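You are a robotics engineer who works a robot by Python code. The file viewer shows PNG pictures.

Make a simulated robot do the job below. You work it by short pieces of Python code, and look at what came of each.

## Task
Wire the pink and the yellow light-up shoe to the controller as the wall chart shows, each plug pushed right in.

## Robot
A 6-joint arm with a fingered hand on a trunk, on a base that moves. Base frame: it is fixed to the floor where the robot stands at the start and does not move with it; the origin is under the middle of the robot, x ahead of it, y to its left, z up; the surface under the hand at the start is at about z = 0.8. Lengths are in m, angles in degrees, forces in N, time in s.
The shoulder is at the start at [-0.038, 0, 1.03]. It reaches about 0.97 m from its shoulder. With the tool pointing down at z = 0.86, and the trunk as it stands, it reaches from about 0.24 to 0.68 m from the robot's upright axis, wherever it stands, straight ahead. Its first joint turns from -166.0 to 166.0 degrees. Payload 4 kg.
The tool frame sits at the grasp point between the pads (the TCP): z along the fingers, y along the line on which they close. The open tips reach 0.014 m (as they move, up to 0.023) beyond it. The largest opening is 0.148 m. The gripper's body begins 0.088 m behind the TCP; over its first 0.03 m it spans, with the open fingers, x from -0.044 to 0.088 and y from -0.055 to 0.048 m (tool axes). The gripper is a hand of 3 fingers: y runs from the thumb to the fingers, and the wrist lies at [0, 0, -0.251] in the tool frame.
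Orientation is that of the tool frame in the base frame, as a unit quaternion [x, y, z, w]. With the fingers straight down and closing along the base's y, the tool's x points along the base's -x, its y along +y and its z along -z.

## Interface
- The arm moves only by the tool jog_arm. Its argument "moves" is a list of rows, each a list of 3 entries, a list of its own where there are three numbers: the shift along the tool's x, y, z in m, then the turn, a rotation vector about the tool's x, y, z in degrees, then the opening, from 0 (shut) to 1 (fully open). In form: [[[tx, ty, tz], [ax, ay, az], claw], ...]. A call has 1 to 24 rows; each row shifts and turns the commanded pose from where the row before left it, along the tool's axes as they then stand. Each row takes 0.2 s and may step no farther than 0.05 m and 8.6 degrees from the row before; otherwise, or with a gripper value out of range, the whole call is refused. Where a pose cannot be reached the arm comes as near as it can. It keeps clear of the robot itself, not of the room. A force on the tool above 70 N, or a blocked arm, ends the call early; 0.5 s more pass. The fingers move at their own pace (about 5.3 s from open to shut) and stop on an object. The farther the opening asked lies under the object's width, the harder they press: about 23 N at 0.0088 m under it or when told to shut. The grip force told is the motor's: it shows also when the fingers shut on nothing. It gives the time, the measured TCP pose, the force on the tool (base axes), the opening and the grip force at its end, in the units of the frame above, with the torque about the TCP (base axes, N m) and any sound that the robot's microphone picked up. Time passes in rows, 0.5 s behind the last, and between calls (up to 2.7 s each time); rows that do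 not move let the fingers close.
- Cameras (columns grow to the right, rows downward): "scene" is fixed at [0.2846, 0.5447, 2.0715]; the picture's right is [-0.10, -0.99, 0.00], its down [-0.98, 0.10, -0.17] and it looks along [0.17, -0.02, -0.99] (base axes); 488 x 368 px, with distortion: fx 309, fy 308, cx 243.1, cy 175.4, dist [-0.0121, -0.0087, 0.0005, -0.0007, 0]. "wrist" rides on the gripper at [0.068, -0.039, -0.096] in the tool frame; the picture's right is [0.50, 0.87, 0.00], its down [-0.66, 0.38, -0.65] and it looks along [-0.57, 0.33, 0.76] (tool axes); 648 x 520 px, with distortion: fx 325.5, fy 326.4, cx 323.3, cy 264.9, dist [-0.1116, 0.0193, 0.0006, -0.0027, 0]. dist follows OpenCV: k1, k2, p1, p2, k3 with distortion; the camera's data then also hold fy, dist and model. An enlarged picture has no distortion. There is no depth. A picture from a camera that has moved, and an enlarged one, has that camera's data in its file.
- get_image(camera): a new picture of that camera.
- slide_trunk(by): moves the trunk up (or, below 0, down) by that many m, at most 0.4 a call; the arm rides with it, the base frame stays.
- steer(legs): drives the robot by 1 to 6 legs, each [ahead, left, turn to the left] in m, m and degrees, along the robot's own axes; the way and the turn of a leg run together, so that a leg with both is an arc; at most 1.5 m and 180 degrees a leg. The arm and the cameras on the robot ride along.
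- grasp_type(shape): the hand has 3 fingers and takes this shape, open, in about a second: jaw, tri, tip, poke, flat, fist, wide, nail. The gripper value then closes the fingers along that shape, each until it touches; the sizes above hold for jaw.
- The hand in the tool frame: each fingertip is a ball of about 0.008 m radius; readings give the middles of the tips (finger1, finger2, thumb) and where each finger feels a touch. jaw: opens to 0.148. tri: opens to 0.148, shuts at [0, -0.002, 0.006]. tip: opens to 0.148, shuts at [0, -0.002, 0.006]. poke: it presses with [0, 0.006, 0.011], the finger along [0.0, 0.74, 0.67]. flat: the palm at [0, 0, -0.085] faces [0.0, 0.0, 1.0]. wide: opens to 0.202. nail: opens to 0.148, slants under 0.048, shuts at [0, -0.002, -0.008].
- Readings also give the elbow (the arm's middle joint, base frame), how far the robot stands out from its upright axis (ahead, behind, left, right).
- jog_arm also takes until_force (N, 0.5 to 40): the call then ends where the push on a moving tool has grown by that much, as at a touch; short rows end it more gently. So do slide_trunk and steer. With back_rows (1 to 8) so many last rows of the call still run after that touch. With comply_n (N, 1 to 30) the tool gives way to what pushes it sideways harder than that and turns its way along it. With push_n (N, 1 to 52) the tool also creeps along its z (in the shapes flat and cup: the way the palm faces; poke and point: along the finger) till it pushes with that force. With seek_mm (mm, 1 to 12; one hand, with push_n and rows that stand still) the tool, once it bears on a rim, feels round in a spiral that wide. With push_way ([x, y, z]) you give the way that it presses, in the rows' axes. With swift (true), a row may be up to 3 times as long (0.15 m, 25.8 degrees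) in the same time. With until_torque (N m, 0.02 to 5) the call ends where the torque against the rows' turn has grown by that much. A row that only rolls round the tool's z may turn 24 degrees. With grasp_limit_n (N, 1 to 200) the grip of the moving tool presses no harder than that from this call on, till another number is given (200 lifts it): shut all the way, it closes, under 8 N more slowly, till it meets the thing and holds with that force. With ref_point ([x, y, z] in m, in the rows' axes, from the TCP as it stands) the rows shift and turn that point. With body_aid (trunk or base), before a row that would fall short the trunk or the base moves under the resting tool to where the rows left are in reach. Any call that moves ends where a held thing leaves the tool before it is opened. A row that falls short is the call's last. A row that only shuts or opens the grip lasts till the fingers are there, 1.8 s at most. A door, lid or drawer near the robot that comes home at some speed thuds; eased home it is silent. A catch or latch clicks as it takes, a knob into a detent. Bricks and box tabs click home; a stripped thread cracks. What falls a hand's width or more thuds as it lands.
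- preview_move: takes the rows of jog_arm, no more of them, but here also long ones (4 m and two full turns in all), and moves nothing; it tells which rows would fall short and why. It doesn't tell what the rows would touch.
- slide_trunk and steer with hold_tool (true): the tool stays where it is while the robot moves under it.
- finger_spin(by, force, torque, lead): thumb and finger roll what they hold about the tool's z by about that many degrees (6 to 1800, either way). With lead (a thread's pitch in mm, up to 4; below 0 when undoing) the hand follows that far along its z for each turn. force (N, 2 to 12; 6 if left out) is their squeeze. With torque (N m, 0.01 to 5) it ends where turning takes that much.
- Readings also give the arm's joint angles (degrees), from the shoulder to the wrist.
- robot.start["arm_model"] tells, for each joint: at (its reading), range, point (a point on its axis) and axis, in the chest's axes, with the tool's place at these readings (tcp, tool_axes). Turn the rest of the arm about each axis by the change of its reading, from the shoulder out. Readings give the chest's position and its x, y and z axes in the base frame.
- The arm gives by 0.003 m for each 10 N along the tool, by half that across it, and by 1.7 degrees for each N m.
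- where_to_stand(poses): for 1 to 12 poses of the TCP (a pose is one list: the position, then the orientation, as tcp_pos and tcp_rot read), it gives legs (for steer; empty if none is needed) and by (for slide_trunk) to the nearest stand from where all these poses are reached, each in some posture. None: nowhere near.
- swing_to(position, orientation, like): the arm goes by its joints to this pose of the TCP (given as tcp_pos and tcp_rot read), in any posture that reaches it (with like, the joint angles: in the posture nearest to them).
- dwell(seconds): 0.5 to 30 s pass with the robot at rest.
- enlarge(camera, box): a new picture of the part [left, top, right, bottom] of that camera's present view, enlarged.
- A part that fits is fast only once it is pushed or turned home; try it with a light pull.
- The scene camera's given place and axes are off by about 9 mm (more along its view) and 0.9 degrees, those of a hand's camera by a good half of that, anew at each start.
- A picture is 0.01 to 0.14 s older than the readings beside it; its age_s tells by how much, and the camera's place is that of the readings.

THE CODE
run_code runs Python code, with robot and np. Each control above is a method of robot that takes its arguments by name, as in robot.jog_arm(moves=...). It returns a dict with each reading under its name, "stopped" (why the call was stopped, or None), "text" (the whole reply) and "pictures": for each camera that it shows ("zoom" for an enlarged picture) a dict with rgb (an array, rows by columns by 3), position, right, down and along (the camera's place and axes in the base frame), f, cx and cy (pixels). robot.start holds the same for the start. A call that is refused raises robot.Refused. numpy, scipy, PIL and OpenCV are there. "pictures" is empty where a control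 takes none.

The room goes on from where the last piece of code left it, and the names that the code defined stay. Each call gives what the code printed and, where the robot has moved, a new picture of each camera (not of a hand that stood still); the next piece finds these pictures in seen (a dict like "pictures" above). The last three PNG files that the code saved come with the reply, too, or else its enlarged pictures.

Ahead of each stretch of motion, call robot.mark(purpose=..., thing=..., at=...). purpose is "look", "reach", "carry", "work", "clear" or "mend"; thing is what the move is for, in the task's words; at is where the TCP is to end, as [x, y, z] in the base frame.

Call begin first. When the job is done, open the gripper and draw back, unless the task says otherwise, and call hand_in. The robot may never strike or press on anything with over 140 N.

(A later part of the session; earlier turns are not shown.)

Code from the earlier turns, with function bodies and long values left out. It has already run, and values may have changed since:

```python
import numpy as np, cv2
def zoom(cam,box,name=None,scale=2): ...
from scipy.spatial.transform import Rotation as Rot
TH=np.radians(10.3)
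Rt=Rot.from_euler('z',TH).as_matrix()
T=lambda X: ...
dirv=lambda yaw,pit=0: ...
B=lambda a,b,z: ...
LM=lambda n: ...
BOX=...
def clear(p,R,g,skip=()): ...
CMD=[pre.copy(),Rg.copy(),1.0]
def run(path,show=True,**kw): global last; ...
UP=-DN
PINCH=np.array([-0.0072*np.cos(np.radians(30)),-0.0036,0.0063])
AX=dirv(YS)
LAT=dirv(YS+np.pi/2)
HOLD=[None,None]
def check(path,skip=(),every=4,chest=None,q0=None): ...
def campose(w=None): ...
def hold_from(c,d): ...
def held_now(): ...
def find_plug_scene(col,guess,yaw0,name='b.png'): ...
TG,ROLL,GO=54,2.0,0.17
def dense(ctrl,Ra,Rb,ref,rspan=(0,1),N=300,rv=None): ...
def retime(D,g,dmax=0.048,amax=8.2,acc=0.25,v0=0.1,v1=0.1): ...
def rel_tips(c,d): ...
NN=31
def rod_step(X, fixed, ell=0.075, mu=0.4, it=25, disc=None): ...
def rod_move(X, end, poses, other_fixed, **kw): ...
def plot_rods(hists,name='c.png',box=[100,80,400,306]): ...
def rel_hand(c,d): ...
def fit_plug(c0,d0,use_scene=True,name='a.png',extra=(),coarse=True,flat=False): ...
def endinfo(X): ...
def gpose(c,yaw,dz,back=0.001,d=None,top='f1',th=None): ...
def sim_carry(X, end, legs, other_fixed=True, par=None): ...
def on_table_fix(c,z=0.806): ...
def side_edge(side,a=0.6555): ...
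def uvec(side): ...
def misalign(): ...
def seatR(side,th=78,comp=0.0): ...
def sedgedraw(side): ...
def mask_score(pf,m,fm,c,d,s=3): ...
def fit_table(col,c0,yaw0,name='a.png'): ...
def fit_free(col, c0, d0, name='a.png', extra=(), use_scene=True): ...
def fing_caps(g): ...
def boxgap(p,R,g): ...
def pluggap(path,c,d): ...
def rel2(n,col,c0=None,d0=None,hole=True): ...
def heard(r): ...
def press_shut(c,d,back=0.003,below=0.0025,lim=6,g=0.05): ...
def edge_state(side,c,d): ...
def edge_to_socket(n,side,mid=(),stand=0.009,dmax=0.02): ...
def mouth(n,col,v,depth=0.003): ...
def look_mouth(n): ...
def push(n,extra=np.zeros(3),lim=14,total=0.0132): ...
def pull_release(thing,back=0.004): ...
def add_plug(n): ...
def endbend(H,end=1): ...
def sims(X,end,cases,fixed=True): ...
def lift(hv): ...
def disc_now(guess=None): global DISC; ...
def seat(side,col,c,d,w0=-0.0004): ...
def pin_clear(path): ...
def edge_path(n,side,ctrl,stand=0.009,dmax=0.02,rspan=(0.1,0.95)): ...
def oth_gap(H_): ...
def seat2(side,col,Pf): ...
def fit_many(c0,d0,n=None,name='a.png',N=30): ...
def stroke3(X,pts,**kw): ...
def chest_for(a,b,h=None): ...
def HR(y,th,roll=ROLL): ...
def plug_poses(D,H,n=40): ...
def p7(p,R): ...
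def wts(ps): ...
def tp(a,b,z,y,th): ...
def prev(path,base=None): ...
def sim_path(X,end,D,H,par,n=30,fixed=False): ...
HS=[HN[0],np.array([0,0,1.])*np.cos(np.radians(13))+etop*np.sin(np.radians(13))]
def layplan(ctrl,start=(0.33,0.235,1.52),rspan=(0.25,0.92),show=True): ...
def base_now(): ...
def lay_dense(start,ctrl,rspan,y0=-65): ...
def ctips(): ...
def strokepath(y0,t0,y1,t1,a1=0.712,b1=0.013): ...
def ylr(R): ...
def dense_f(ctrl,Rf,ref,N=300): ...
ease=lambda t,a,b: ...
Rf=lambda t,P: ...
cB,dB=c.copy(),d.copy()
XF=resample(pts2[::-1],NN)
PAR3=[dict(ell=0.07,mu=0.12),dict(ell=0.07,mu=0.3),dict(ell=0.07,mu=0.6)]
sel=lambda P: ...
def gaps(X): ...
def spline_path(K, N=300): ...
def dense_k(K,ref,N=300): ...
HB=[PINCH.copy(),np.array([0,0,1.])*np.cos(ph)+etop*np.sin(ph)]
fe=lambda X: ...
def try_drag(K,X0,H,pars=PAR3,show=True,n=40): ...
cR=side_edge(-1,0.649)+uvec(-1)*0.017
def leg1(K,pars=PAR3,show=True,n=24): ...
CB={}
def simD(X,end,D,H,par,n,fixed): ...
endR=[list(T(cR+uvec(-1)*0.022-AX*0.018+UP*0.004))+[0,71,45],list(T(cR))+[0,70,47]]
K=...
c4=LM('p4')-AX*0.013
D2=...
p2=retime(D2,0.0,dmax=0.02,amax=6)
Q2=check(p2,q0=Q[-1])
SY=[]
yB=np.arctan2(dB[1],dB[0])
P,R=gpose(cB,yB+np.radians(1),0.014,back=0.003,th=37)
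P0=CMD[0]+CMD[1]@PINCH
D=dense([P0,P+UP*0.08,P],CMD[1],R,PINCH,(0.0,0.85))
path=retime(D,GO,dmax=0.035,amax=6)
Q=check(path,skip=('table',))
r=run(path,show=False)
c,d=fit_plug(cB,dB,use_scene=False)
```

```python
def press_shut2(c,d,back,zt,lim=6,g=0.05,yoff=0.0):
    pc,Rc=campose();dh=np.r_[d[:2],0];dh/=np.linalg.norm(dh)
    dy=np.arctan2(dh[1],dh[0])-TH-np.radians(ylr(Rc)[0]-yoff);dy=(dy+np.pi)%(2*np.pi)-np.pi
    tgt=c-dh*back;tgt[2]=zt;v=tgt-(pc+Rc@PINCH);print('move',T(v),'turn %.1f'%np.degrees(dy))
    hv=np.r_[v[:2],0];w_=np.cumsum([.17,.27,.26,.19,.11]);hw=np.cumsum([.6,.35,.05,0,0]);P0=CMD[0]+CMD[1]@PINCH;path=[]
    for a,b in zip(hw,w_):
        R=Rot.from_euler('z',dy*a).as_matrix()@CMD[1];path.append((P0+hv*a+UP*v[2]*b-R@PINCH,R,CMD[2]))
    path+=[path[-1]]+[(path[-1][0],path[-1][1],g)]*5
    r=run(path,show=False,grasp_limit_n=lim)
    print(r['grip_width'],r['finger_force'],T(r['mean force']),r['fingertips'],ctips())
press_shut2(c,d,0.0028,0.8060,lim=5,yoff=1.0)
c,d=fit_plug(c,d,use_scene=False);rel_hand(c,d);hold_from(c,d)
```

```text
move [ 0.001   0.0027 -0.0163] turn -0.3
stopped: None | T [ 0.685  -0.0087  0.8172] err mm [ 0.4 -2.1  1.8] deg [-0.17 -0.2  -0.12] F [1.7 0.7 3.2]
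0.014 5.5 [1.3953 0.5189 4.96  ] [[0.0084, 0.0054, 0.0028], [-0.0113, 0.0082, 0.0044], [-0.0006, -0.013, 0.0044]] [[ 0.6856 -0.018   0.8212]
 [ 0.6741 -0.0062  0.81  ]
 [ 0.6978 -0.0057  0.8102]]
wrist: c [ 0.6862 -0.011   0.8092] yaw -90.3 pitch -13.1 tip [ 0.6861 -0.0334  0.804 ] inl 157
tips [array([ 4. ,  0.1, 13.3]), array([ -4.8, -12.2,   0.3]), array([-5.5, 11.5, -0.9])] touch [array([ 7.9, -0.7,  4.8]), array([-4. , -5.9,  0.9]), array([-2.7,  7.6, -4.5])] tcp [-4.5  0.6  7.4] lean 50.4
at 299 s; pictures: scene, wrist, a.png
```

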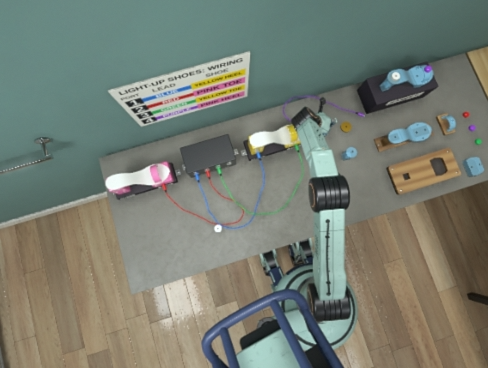

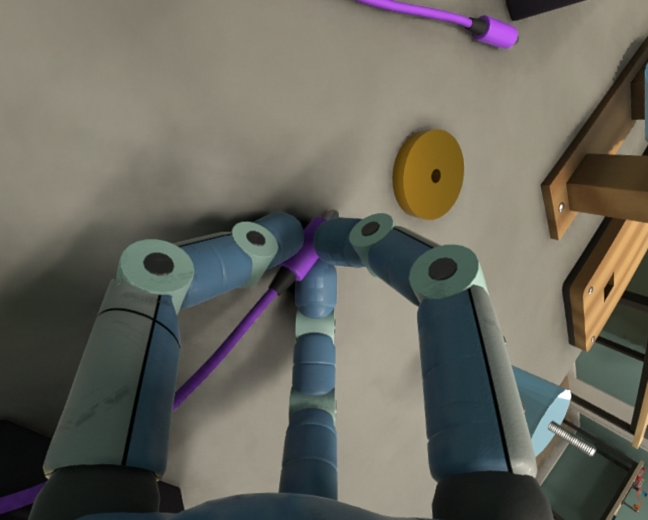

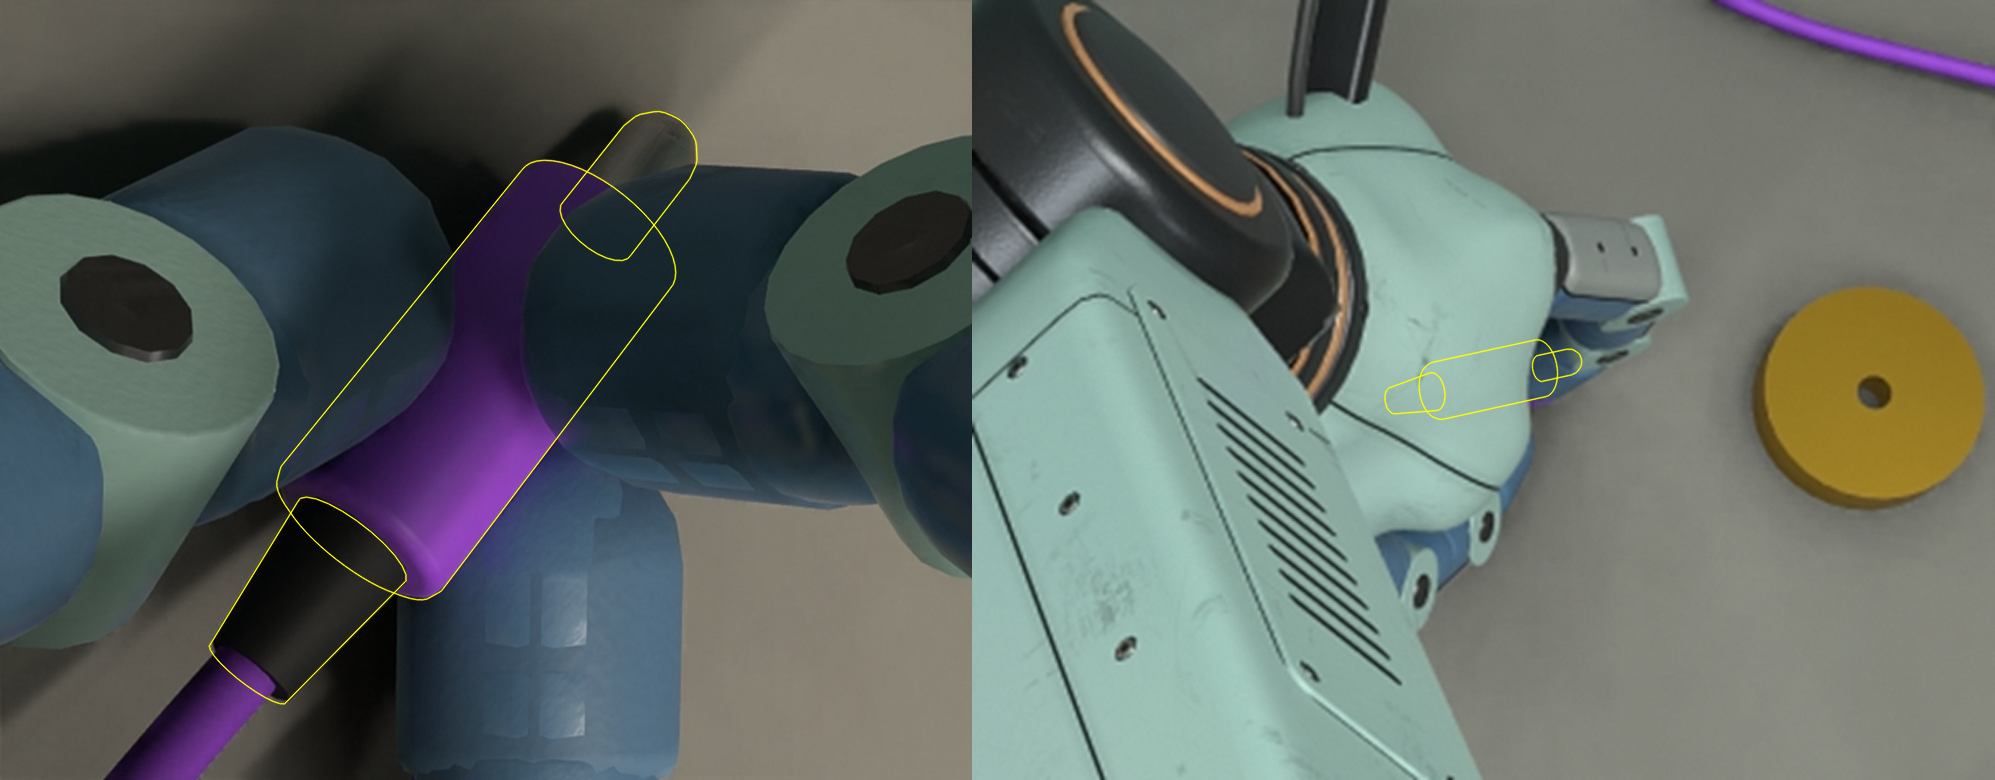

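```python
robot.mark(purpose='carry',thing='purple plug to port 4',at=[float(v) for v in LM('p4')-AX*0.04])
lift(LAT*0.001+AX*0.001)
c,d=fit_free('purp',*held_now(),use_scene=False);print(HOLD)
```

```text
stopped: None | T [ 0.6827 -0.0063  0.8467] err mm [-2.9 -0.6  0.3] deg [-0.12 -0.11 -0.15] F [ 0.6  0.6 -0.3]
0.0135 2.8 [[0.0092, 0.0045, 0.0038], [-0.0119, 0.0076, 0.0045], [0.0, -0.0132, 0.0065]]
wrist: c [ 0.6833 -0.0098  0.8388] yaw -92.4 pitch -12.0 tip [ 0.6824 -0.0323  0.834 ] inl 169
tips [array([ 5.4,  0.8, 13.3]), array([ -4.7, -12.5,  -0.1]), array([-3.9, 11.6, -0.9])] touch [None, array([-4.3, -6.3, -1.3]), array([-5. ,  5. ,  0.6])] tcp [-4.2 -0.1  8.1] lean 49.1
[array([-0.003 , -0.0015,  0.0084]), array([0.5545, 0.3482, 0.7558])]
at 300 s; pictures: scene, wrist, a.png
```

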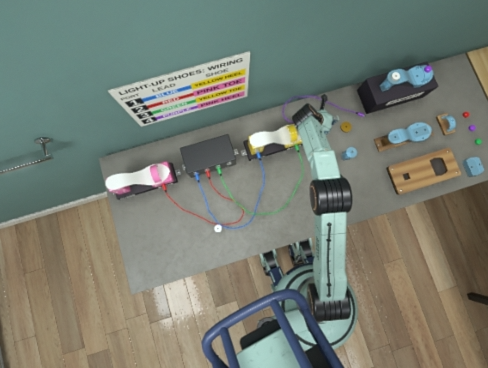

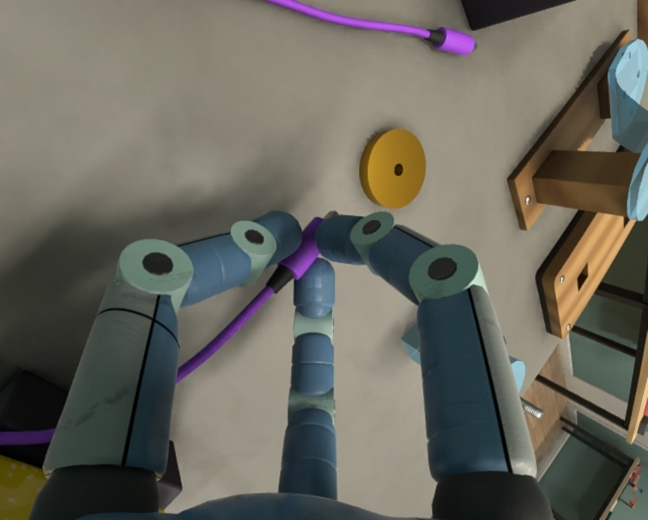

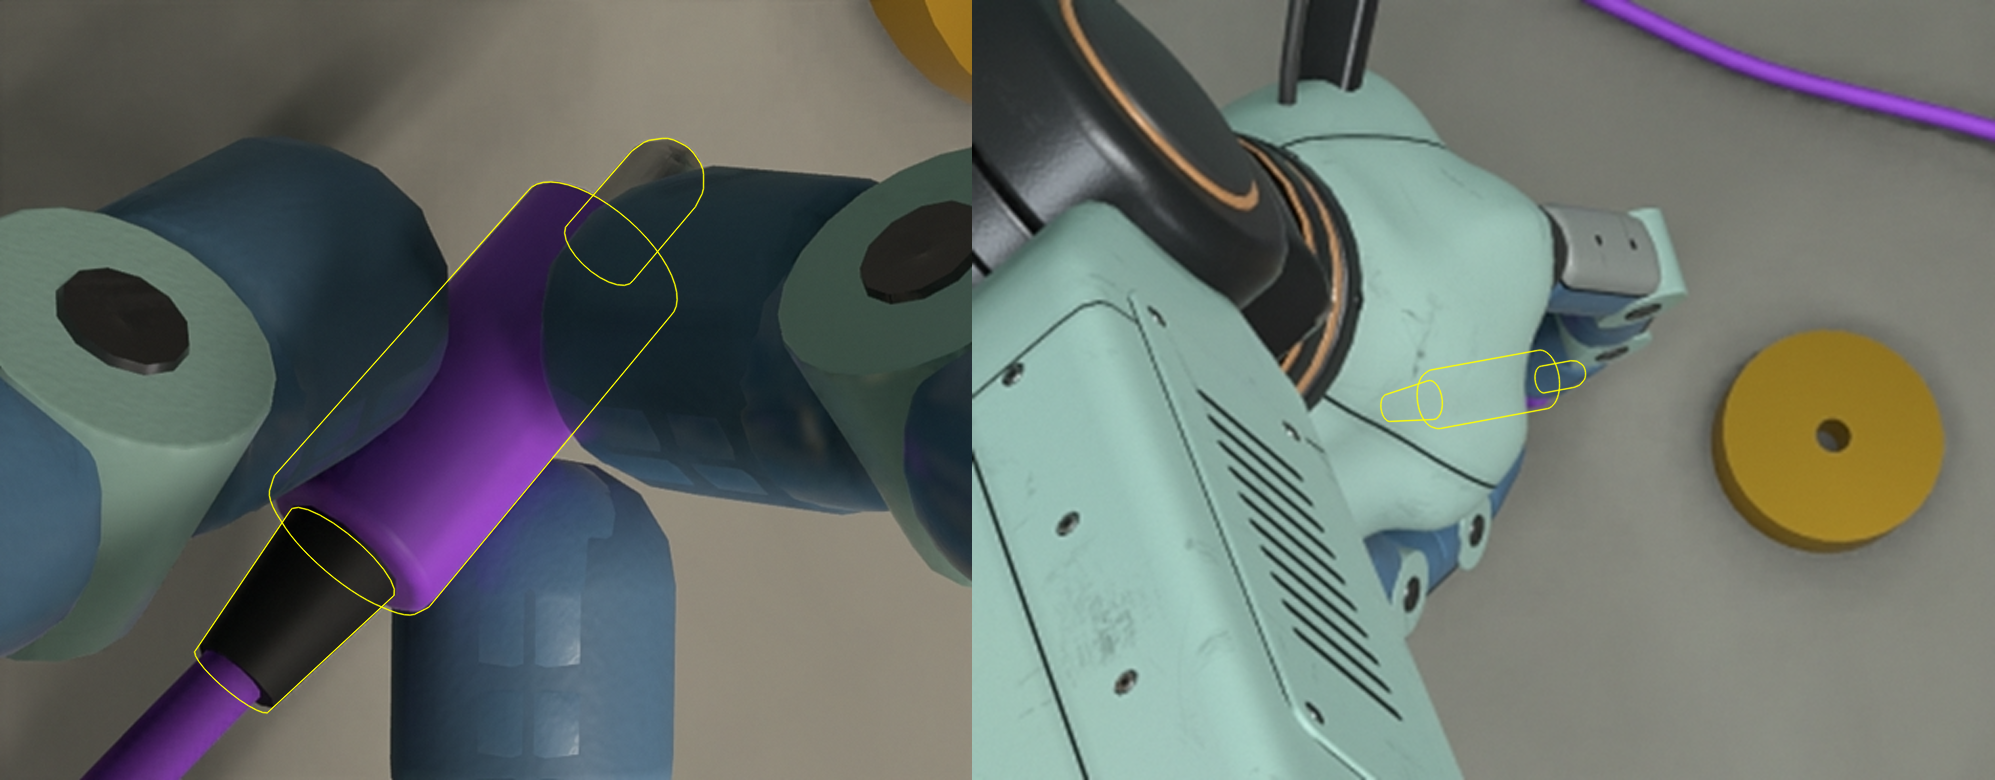

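```python
c0=CMD[0]+CMD[1]@HOLD[0];y0,l0,r0=ylr(CMD[1])
X0=rod_move(XF,1,[(c0@Rt,(CMD[1]@HOLD[1])@Rt)],False,**PAR3[1])[-1]
endR=[list(T(cR+uvec(-1)*0.022-AX*0.018+UP*0.004))+[0,71,45],list(T(cR))+[0,70,47]]
for top in ([[0.712,0.075,1.17,-68,88,0],[0.71,0.19,1.265,-52,98,0],[0.635,0.31,1.21,-30,92,10],[0.607,0.375,1.06,-10,80,28]],):
    K=[list(T(c0))+[y0,l0,r0],[0.692,0.005,0.96,-85,55,1]]+top+endR
    DK=dense_k(K,HOLD[0]);path=retime(DK,0.05,dmax=0.03,amax=6);Q=check(path,skip=('table',));print(Q[:,2].round(0));print([clear(*x,skip=('table',))[0] for x in path])
    SY=[]
    for par in PAR3:
        H1=simD(X0,1,DK,HOLD,par,24,False);H2=simD(H1[-1],1,D2,HS,par,8,False);G=np.array([gaps(X) for X in H1+H2]);SY.append(H1+H2)
        print(par['mu'],'A',fe(H1[13]),fe(H1[-1]),fe(H2[-1]),'gaps heel,brown',(G.min(0)*1000).round()[:2])
plot_rods([(SY[1][::4],(255,0,255)),(SY[2][-1:],(255,128,0)),(SY[0][-1:],(0,255,255))],box=[190,70,390,220])
```

```text
rows 37 step 0.030 6.0 ikerr 0.0 margin [132.  75.   3.  28.  39.  65.] min|J5| 53 max dq 11 end [-11.  25. 136.  -4. -67. 107.] clear (0.0099, 'tip1', 'ctrl') at row 36
[ 74.  73.  74.  74.  75.  76.  78.  79.  81.  82.  84.  86.  87.  89.  90.  91.  91.  92.  95.  98. 103. 108. 114. 118. 123. 127. 131. 134. 137. 140. 142.
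 143. 144. 142. 140. 137. 136. 136.]
[0.0248, 0.0284, 0.0364, 0.0435, 0.0509, 0.0585, 0.0594, 0.0609, 0.0629, 0.0654, 0.0684, 0.0717, 0.0752, 0.0788, 0.0827, 0.0825, 0.0875, 0.0995, 0.1089, 0.1203, 0.1357, 0.1524, 0.1689, 0.1842, 0.1958, 0.2013, 0.1759, 0.1495, 0.1232, 0.0981, 0.0753, 0.0512, 0.0327, 0.0238, 0.0172, 0.012, 0.0099]
0.12 A (array([ 0.692, -0.087]), -89) (array([ 0.688, -0.064]), -76) (array([ 0.677, -0.038]), -58) gaps heel,brown [96.  7.]
0.3 A (array([ 0.693, -0.091]), -88) (array([ 0.689, -0.069]), -79) (array([ 0.689, -0.069]), -78) gaps heel,brown [118.   7.]
0.6 A (array([ 0.688, -0.122]), -89) (array([ 0.685, -0.086]), -84) (array([ 0.684, -0.087]), -87) gaps heel,brown [117.  -1.]
at 300 s; pictures: c.png
```

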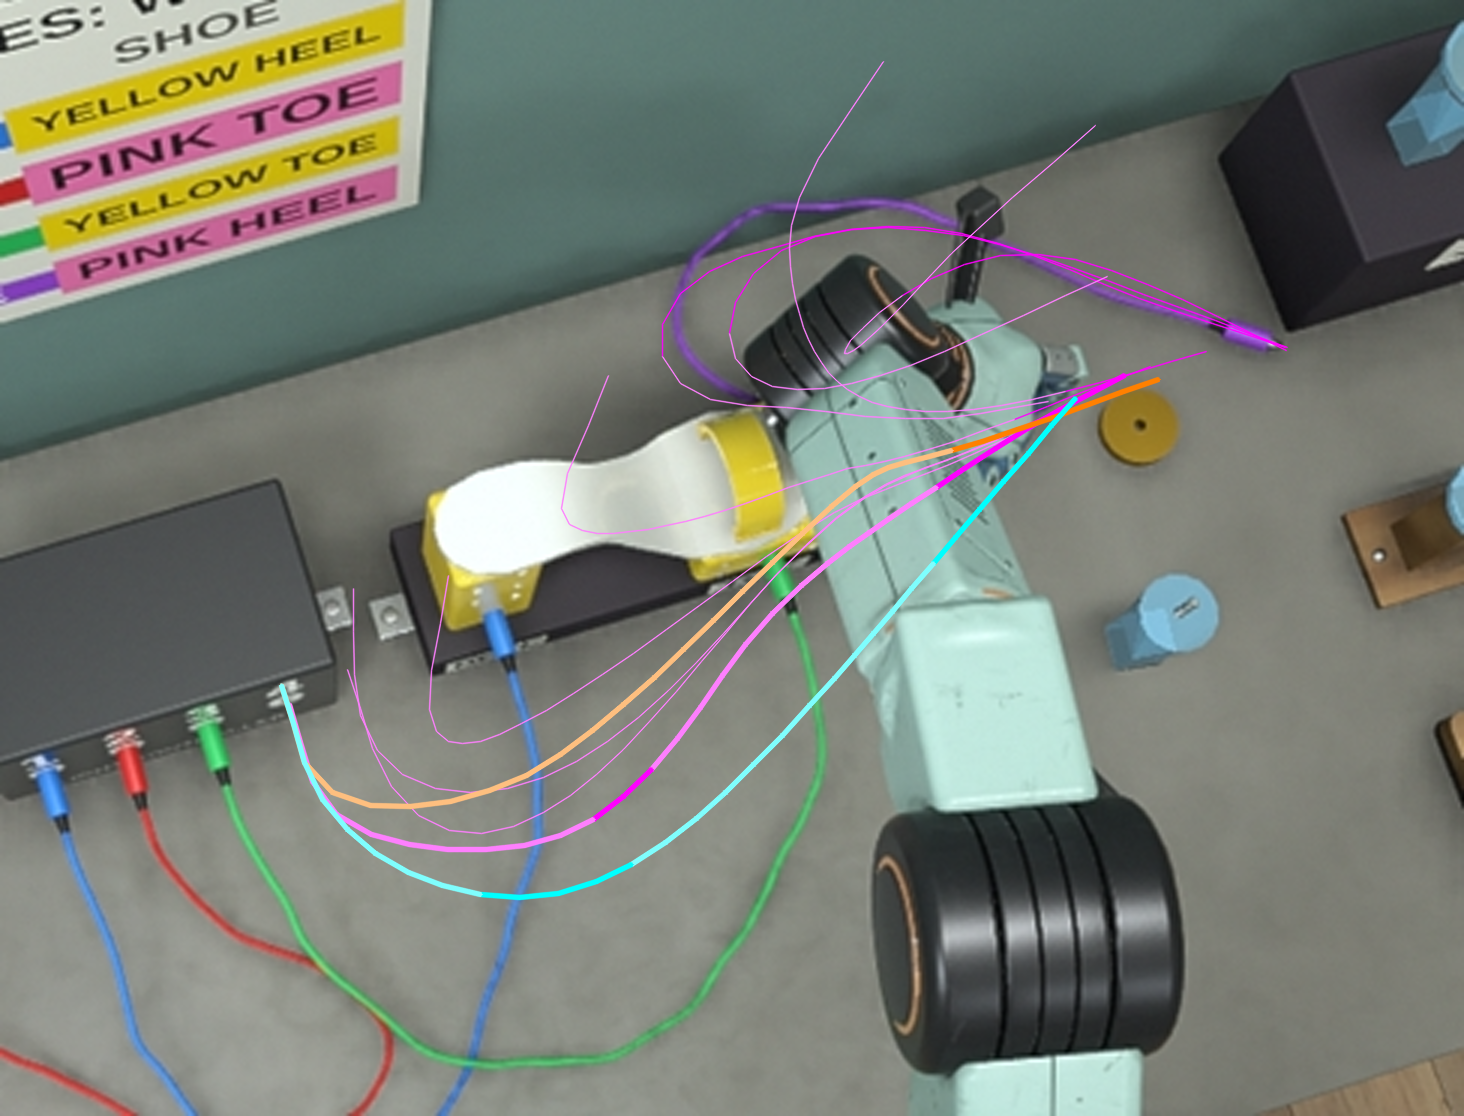

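```python
K=[list(T(c0))+[y0,l0,r0],[0.70,0.005,0.96,-85,55,1],[0.742,0.08,1.16,-66,88,0],[0.755,0.17,1.245,-55,96,0],[0.745,0.235,1.255,-48,97,2]]
DK=dense_k(K,HOLD[0]);path=retime(DK,0.05,dmax=0.028,amax=6,acc=0.22,v0=0.25,v1=0.15);Q=check(path,skip=('table',));print(Q[:,2].round(0));print([clear(*x,skip=('table',))[0] for x in path])
SY=[]
for par in PAR3:
    H1=simD(X0,1,DK,HOLD,par,14,False);G=np.array([gaps(X) for X in H1]);SY.append(H1);print(par['mu'],'A',fe(H1[-1]),'gaps heel,brown',(G.min(0)*1000).round()[:2])
assert len(path)<=24 and min(clear(*x,skip=('table',))[0] for x in path)>0.02
r=run(path,show=False);print(r['grip_width'],r['finger_force'],r['fingertips'],heard(r))
c,d=fit_free('purp',*held_now(),use_scene=False);print(HOLD)
zoom('scene',[230,60,400,188],'z.png')
```

```text
rows 23 step 0.028 5.3 ikerr 0.0 margin [145.  75.  56.  28.  41. 160.] min|J5| 53 max dq 5 end [-19.  16.  91.  69. -74.   3.] clear (0.0261, 'palm', 'Ytoe') at row 0
[74. 73. 73. 74. 74. 75. 76. 76. 78. 79. 80. 82. 83. 84. 85. 85. 85. 85. 85. 87. 89. 90. 91. 91.]
[0.0261, 0.0314, 0.0387, 0.0453, 0.0527, 0.0509, 0.0493, 0.0484, 0.048, 0.0482, 0.0488, 0.0498, 0.0509, 0.0519, 0.053, 0.0538, 0.0506, 0.0552, 0.0627, 0.0645, 0.0676, 0.067, 0.0672]
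0.12 A (array([ 0.707, -0.051]), -96) gaps heel,brown [125.  17.]
0.3 A (array([ 0.703, -0.09 ]), -94) gaps heel,brown [125.  18.]
0.6 A (array([ 0.697, -0.108]), -95) gaps heel,brown [125.  13.]
stopped: None | T [0.7381 0.2415 1.259 ] err mm [-1.1 -0.1  1.7] deg [0.04 0.11 0.07] F [-0.4 -0.6 -0.6]
0.0135 3.2 [[0.0092, 0.0045, 0.0038], [-0.0114, 0.0083, 0.0059], [-0.0006, -0.0136, 0.0051]] []
wrist: c [0.744  0.234  1.2569] yaw -50.5 pitch 50.6 tip [0.7533 0.2227 1.2746] inl 183
tips [array([ 5.7,  1.2, 13.1]), array([ -3.7, -12.4,   0. ]), array([-5.4, 12. , -0.5])] touch [None, array([-4.6, -5.3, -0.6]), array([-4.7,  5.9, -0.2])] tcp [-4.1  0.5  8.3] lean 46.4
[array([-0.003 , -0.0012,  0.0087]), array([0.5964, 0.3463, 0.7242])]
at 305 s; pictures: scene, wrist, a.png, z.png
```

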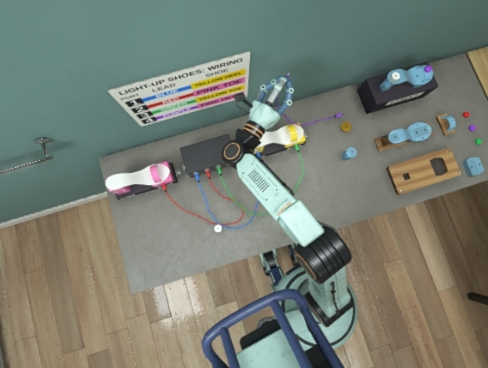

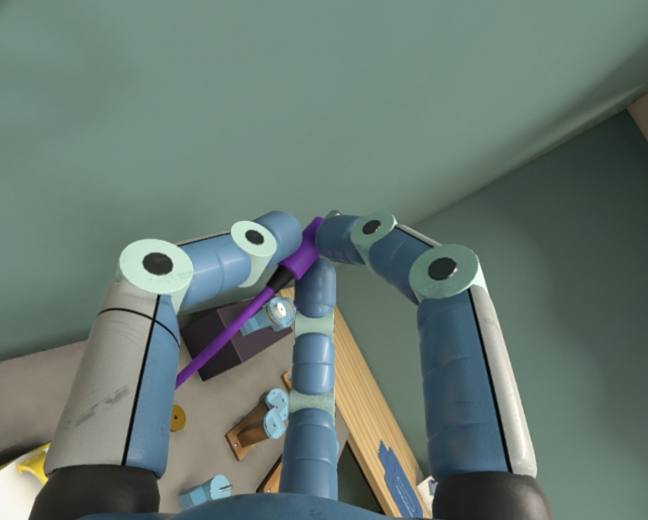

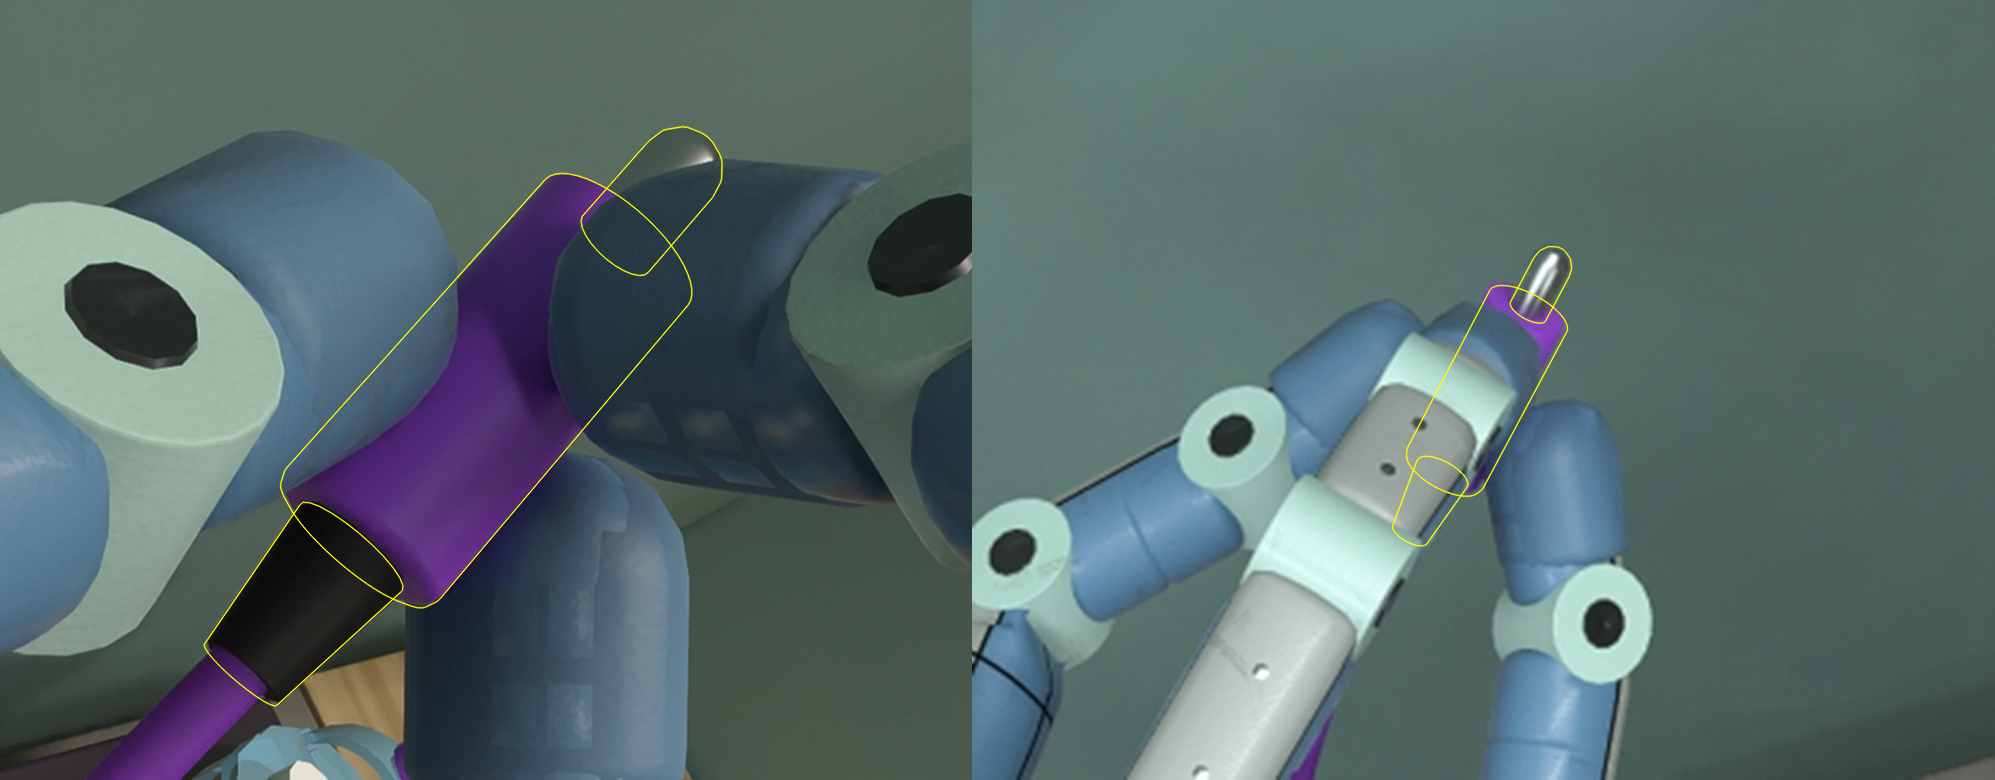

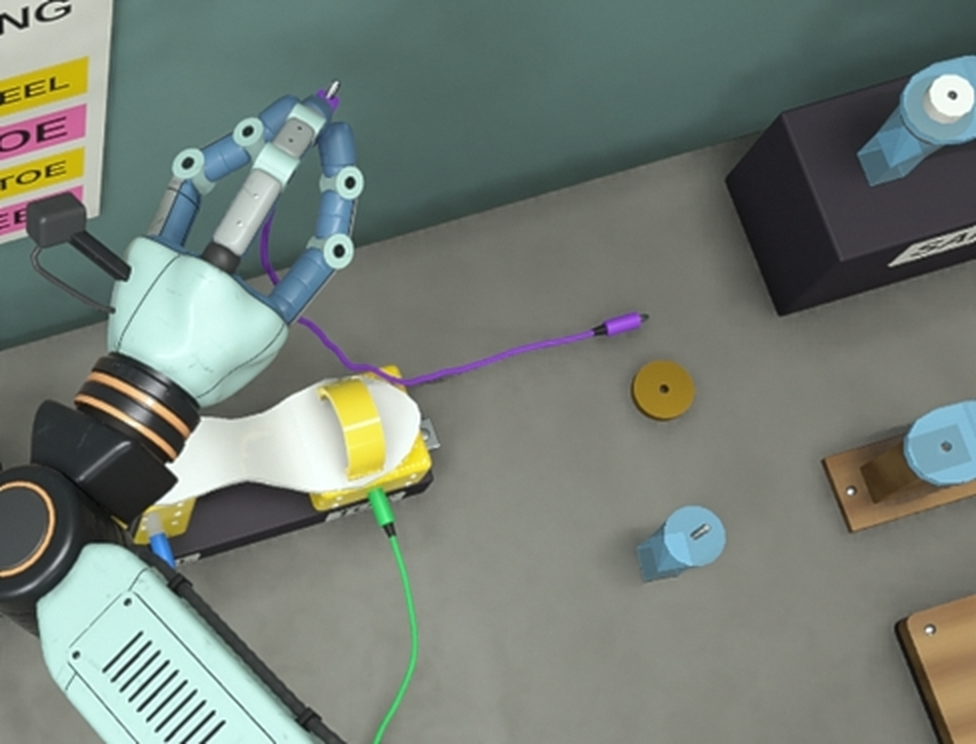

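```python
cA,yA=find_plug_scene('purp',B(0.715,-0.07,0.806),TH+np.radians(-92),None)
c0=CMD[0]+CMD[1]@HOLD[0];y0,l0,r0=ylr(CMD[1]);side=-1
cR=side_edge(-1,0.652)+uvec(-1)*0.018
Rf=lambda t,P:HR(y0*(1-ease(t,0.0,0.95)),l0+(68-l0)*ease(t,0.1,0.9),r0+(47-r0)*ease(t,0.2,0.92))
DK=dense_f([c0,B(0.62,0.25,1.26),B(0.585,0.33,1.12),cR+uvec(-1)*0.012+UP*0.05-AX*0.035,cR],Rf,HOLD[0])
path=retime(DK,0.05,dmax=0.028,amax=6,acc=0.22,v0=0.25,v1=0.1);Q=check(path);print(Q[:,2].round(0));print([clear(*x)[0] for x in path],pin_clear(path));print(prev(path))
S2=[]
for par,H0 in zip(PAR3,SY):
    H1=simD(H0[-1],1,DK,HOLD,par,14,False);G=np.array([gaps(X) for X in H1]);S2.append(H1);print(par['mu'],'A',fe(H1[-1]),'gaps heel,brown',(G.min(0)*1000).round()[:2])
plot_rods([(S2[1][::2],(255,0,255)),(S2[2][-1:],(255,128,0)),(S2[0][-1:],(0,255,255))],box=[190,70,390,220])
```

```text
purp [ 0.719  -0.0755  0.8063] -89.8 0.0249 0.0059 0.34
rows 22 step 0.027 5.7 ikerr 0.0 margin [136.  81.   6.  94.  40.  63.] min|J5| 52 max dq 10 end [-10.  24. 135.  -7. -64. 109.] clear (0.0107, 'tip1', 'ctrl') at row 21
[ 91.  93.  96. 101. 107. 113. 118. 122. 126. 130. 132. 135. 137. 139. 140. 141. 141. 141. 139. 137. 136. 135. 135.]
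[0.0738, 0.0861, 0.1041, 0.1269, 0.1486, 0.1653, 0.1788, 0.1886, 0.1917, 0.1734, 0.1553, 0.1373, 0.119, 0.1003, 0.0808, 0.0612, 0.0432, 0.0341, 0.027, 0.017, 0.0118, 0.0107] [86, 98, 115, 134, 151, 165, 176, 184, 189, 189, 170, 151, 131, 111, 89, 68, 49, 38, 36, 23, 16, 14]
every row is in reach
fingertips at the last pose, as now bent (base frame): [[0.57, 0.502, 0.928], [0.565, 0.504, 0.908], [0.561, 0.521, 0.926]]
0.12 A (array([ 0.712, -0.028]), -98) gaps heel,brown [146.  22.]
0.3 A (array([ 0.704, -0.085]), -83) gaps heel,brown [135.  18.]
0.6 A (array([ 0.696, -0.102]), -85) gaps heel,brown [129.  10.]
at 305 s; pictures: scene, wrist, c.png
```

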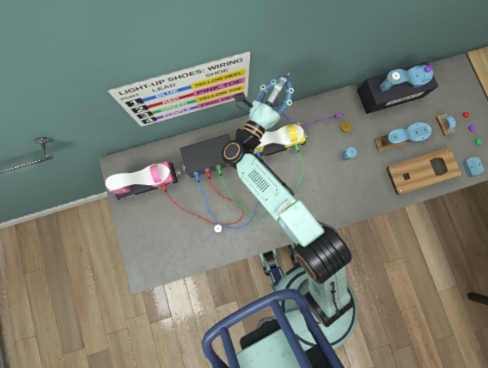

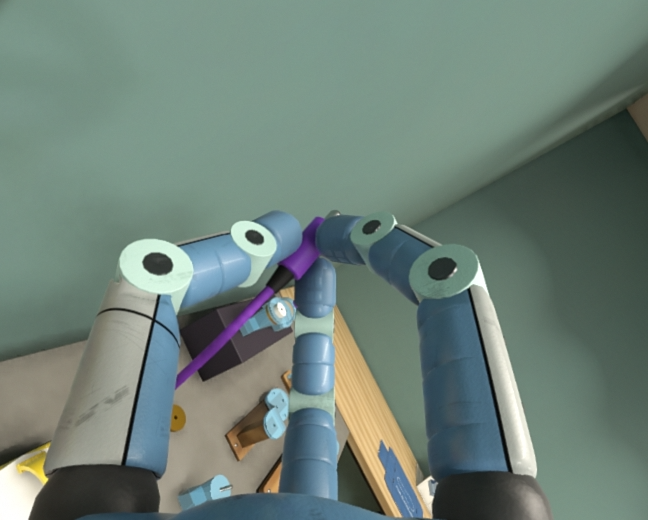

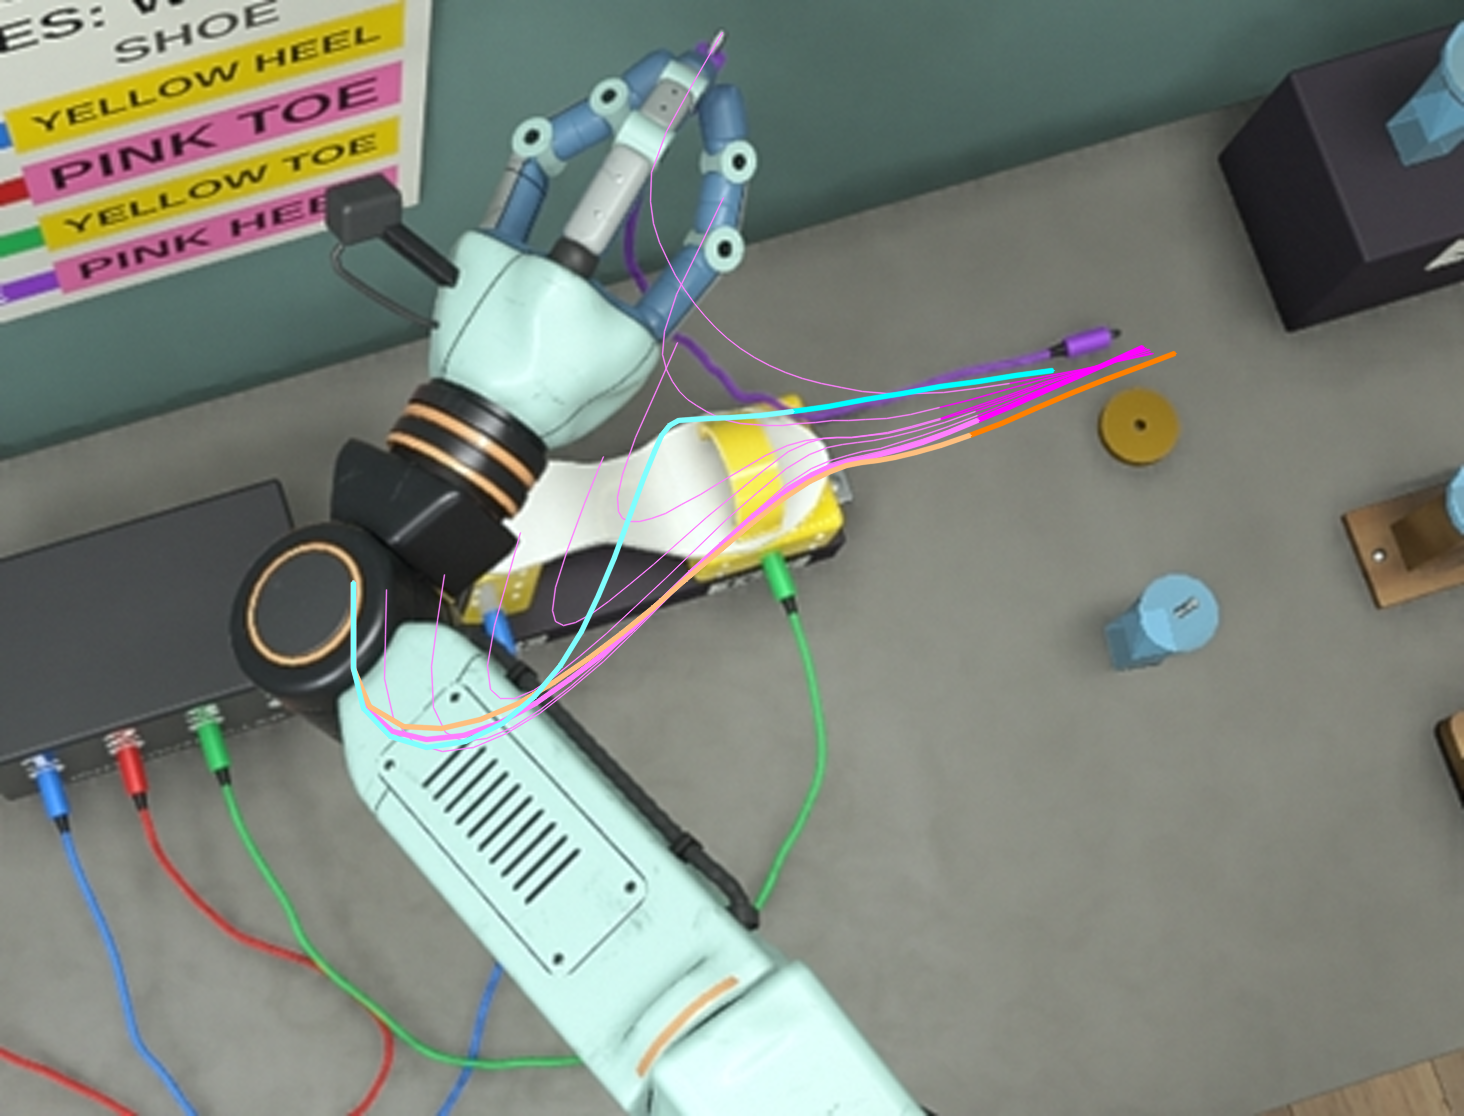

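```python
XN=rod_move(SY[1][-1],0,[(T(cA),dirv(yA-TH))],True,**PAR3[1])[-1]
for _ in range(10): XN=rod_step(XN,{i:XN[i].copy() for i in (0,1,2,NN-3,NN-2,NN-1)},**PAR3[1])
print(XN[5:16].round(3).tolist())
Rf=lambda t,P:HR(y0*(1-ease(t,0.3,0.97)),l0+(68-l0)*ease(t,0.3,0.9),r0+(47-r0)*ease(t,0.4,0.95))
for ctrl in ([(0.58,0.16,1.29),(0.49,0.22,1.22),(0.55,0.35,1.08)],[(0.58,0.20,1.29),(0.50,0.25,1.22),(0.56,0.36,1.08)]):
  DK=dense_f([c0]+[B(*x) for x in ctrl]+[cR+uvec(-1)*0.012+UP*0.04-AX*0.04,cR],Rf,HOLD[0])
  path=retime(DK,0.05,dmax=0.03,amax=6.5,acc=0.22,v0=0.25,v1=0.1);Q=check(path);print(Q[:,2].round(0));print([clear(*x)[0] for x in path][-8:],pin_clear(path)[-8:])
  S2=[]
  for par in PAR3:
    H1=simD(XN,1,DK,HOLD,par,14,False);G=np.array([gaps(X) for X in H1]);S2.append(H1);X=H1[-1];print(par['mu'],'A',fe(X),'gaps heel,brown',(G.min(0)*1000).round()[:2],'at b=.17',X[np.abs(X[:,1]-0.17).argmin()].round(3))
plot_rods([(S2[1][::2],(255,0,255)),(S2[2][-1:],(255,128,0)),(S2[0][-1:],(0,255,255))],box=[190,70,390,220])
```

```text
[[0.72, 0.015, 0.81], [0.72, 0.037, 0.816], [0.721, 0.058, 0.824], [0.722, 0.078, 0.835], [0.722, 0.096, 0.849], [0.723, 0.113, 0.864], [0.723, 0.129, 0.881], [0.723, 0.142, 0.899], [0.723, 0.155, 0.917], [0.724, 0.167, 0.937], [0.724, 0.177, 0.957]]
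rows 25 step 0.029 6.3 ikerr 0.0 margin [131.  79.   2.  93.  31.  63.] min|J5| 56 max dq 11 end [-10.  24. 135.  -7. -64. 109.] clear (0.0107, 'tip1', 'ctrl') at row 24
[ 91.  92.  95.  99. 105. 110. 116. 121. 126. 130. 133. 136. 138. 140. 142. 143. 144. 145. 145. 145. 143. 141. 138. 136. 135. 135.]
[0.0919, 0.071, 0.0508, 0.0379, 0.0283, 0.017, 0.0119, 0.0107] [94, 73, 52, 38, 36, 23, 16, 14]
0.12 A (array([ 0.722, -0.025]), -104) gaps heel,brown [155.  34.] at b=.17 [0.73  0.171 0.878]
0.3 A (array([ 0.722, -0.07 ]), -70) gaps heel,brown [136.  34.] at b=.17 [0.613 0.164 0.866]
0.6 A (array([ 0.72 , -0.072]), -89) gaps heel,brown [158.  34.] at b=.17 [0.662 0.163 0.93 ]
rows 24 step 0.030 6.5 ikerr 0.0 margin [128.  81.   3.  91.  28.  63.] min|J5| 56 max dq 12 end [-10.  24. 135.  -7. -64. 109.] clear (0.0107, 'tip1', 'ctrl') at row 23
[ 91.  92.  95.  99. 105. 110. 116. 120. 125. 129. 132. 135. 137. 139. 141. 142. 144. 144. 144. 143. 141. 138. 136. 135. 135.]
[0.0939, 0.0734, 0.0533, 0.039, 0.0289, 0.0172, 0.0119, 0.0107] [97, 76, 55, 40, 36, 23, 16, 14]
0.12 A (array([ 0.724, -0.01 ]), -106) gaps heel,brown [156.  34.] at b=.17 [0.734 0.167 0.862]
0.3 A (array([ 0.719, -0.067]), -75) gaps heel,brown [144.  34.] at b=.17 [0.632 0.164 0.883]
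0.6 A (array([ 0.72 , -0.072]), -85) gaps heel,brown [155.  34.] at b=.17 [0.652 0.163 0.93 ]
at 305 s; pictures: c.png
```

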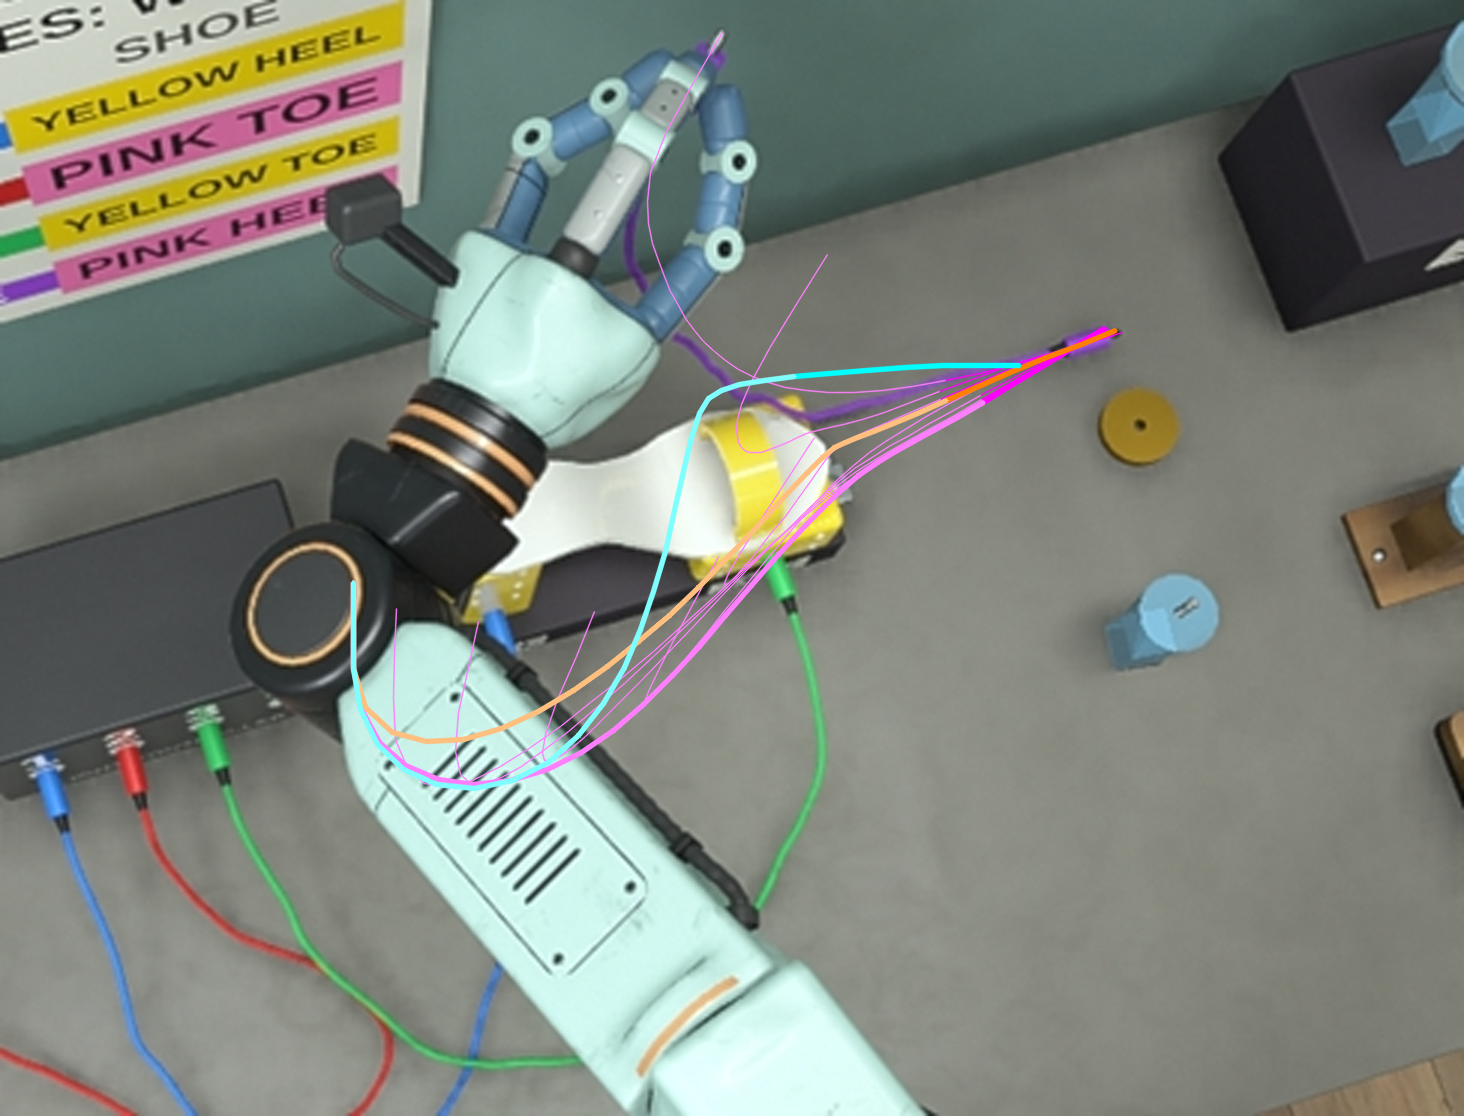

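```python
Rf=lambda t,P:HR(y0+(-42-y0)*t,l0-2*t,r0+4*t)
DK=dense_f([c0,B(0.66,0.205,1.28),B(0.585,0.225,1.255)],Rf,HOLD[0])
path=retime(DK,0.05,dmax=0.026,amax=6,acc=0.25,v0=0.25,v1=0.2);Q=check(path)
r=run(path,show=False);print(r['grip_width'],r['finger_force'],r['fingertips'],heard(r))
zoom('scene',[220,80,390,208],'z.png')
```

```text
rows 10 step 0.024 1.1 ikerr 0.0 margin [139.  75.  22.  94.  39. 158.] min|J5| 73 max dq 5 end [-25.  -9. 125.  68. -76.  14.] clear (0.0731, 'dip2', 'chart') at row 0
stopped: None | T [0.5781 0.2293 1.2572] err mm [-0.4 -1.8 -0.3] deg [-0.1   0.09 -0.21] F [ 0.6  0.3 -0.3]
0.011 2.7 [[0.0092, 0.0045, 0.0038], [-0.0113, 0.0086, 0.0059], [0.0, -0.0126, 0.0059]] []
at 308 s; pictures: scene, wrist, z.png
```

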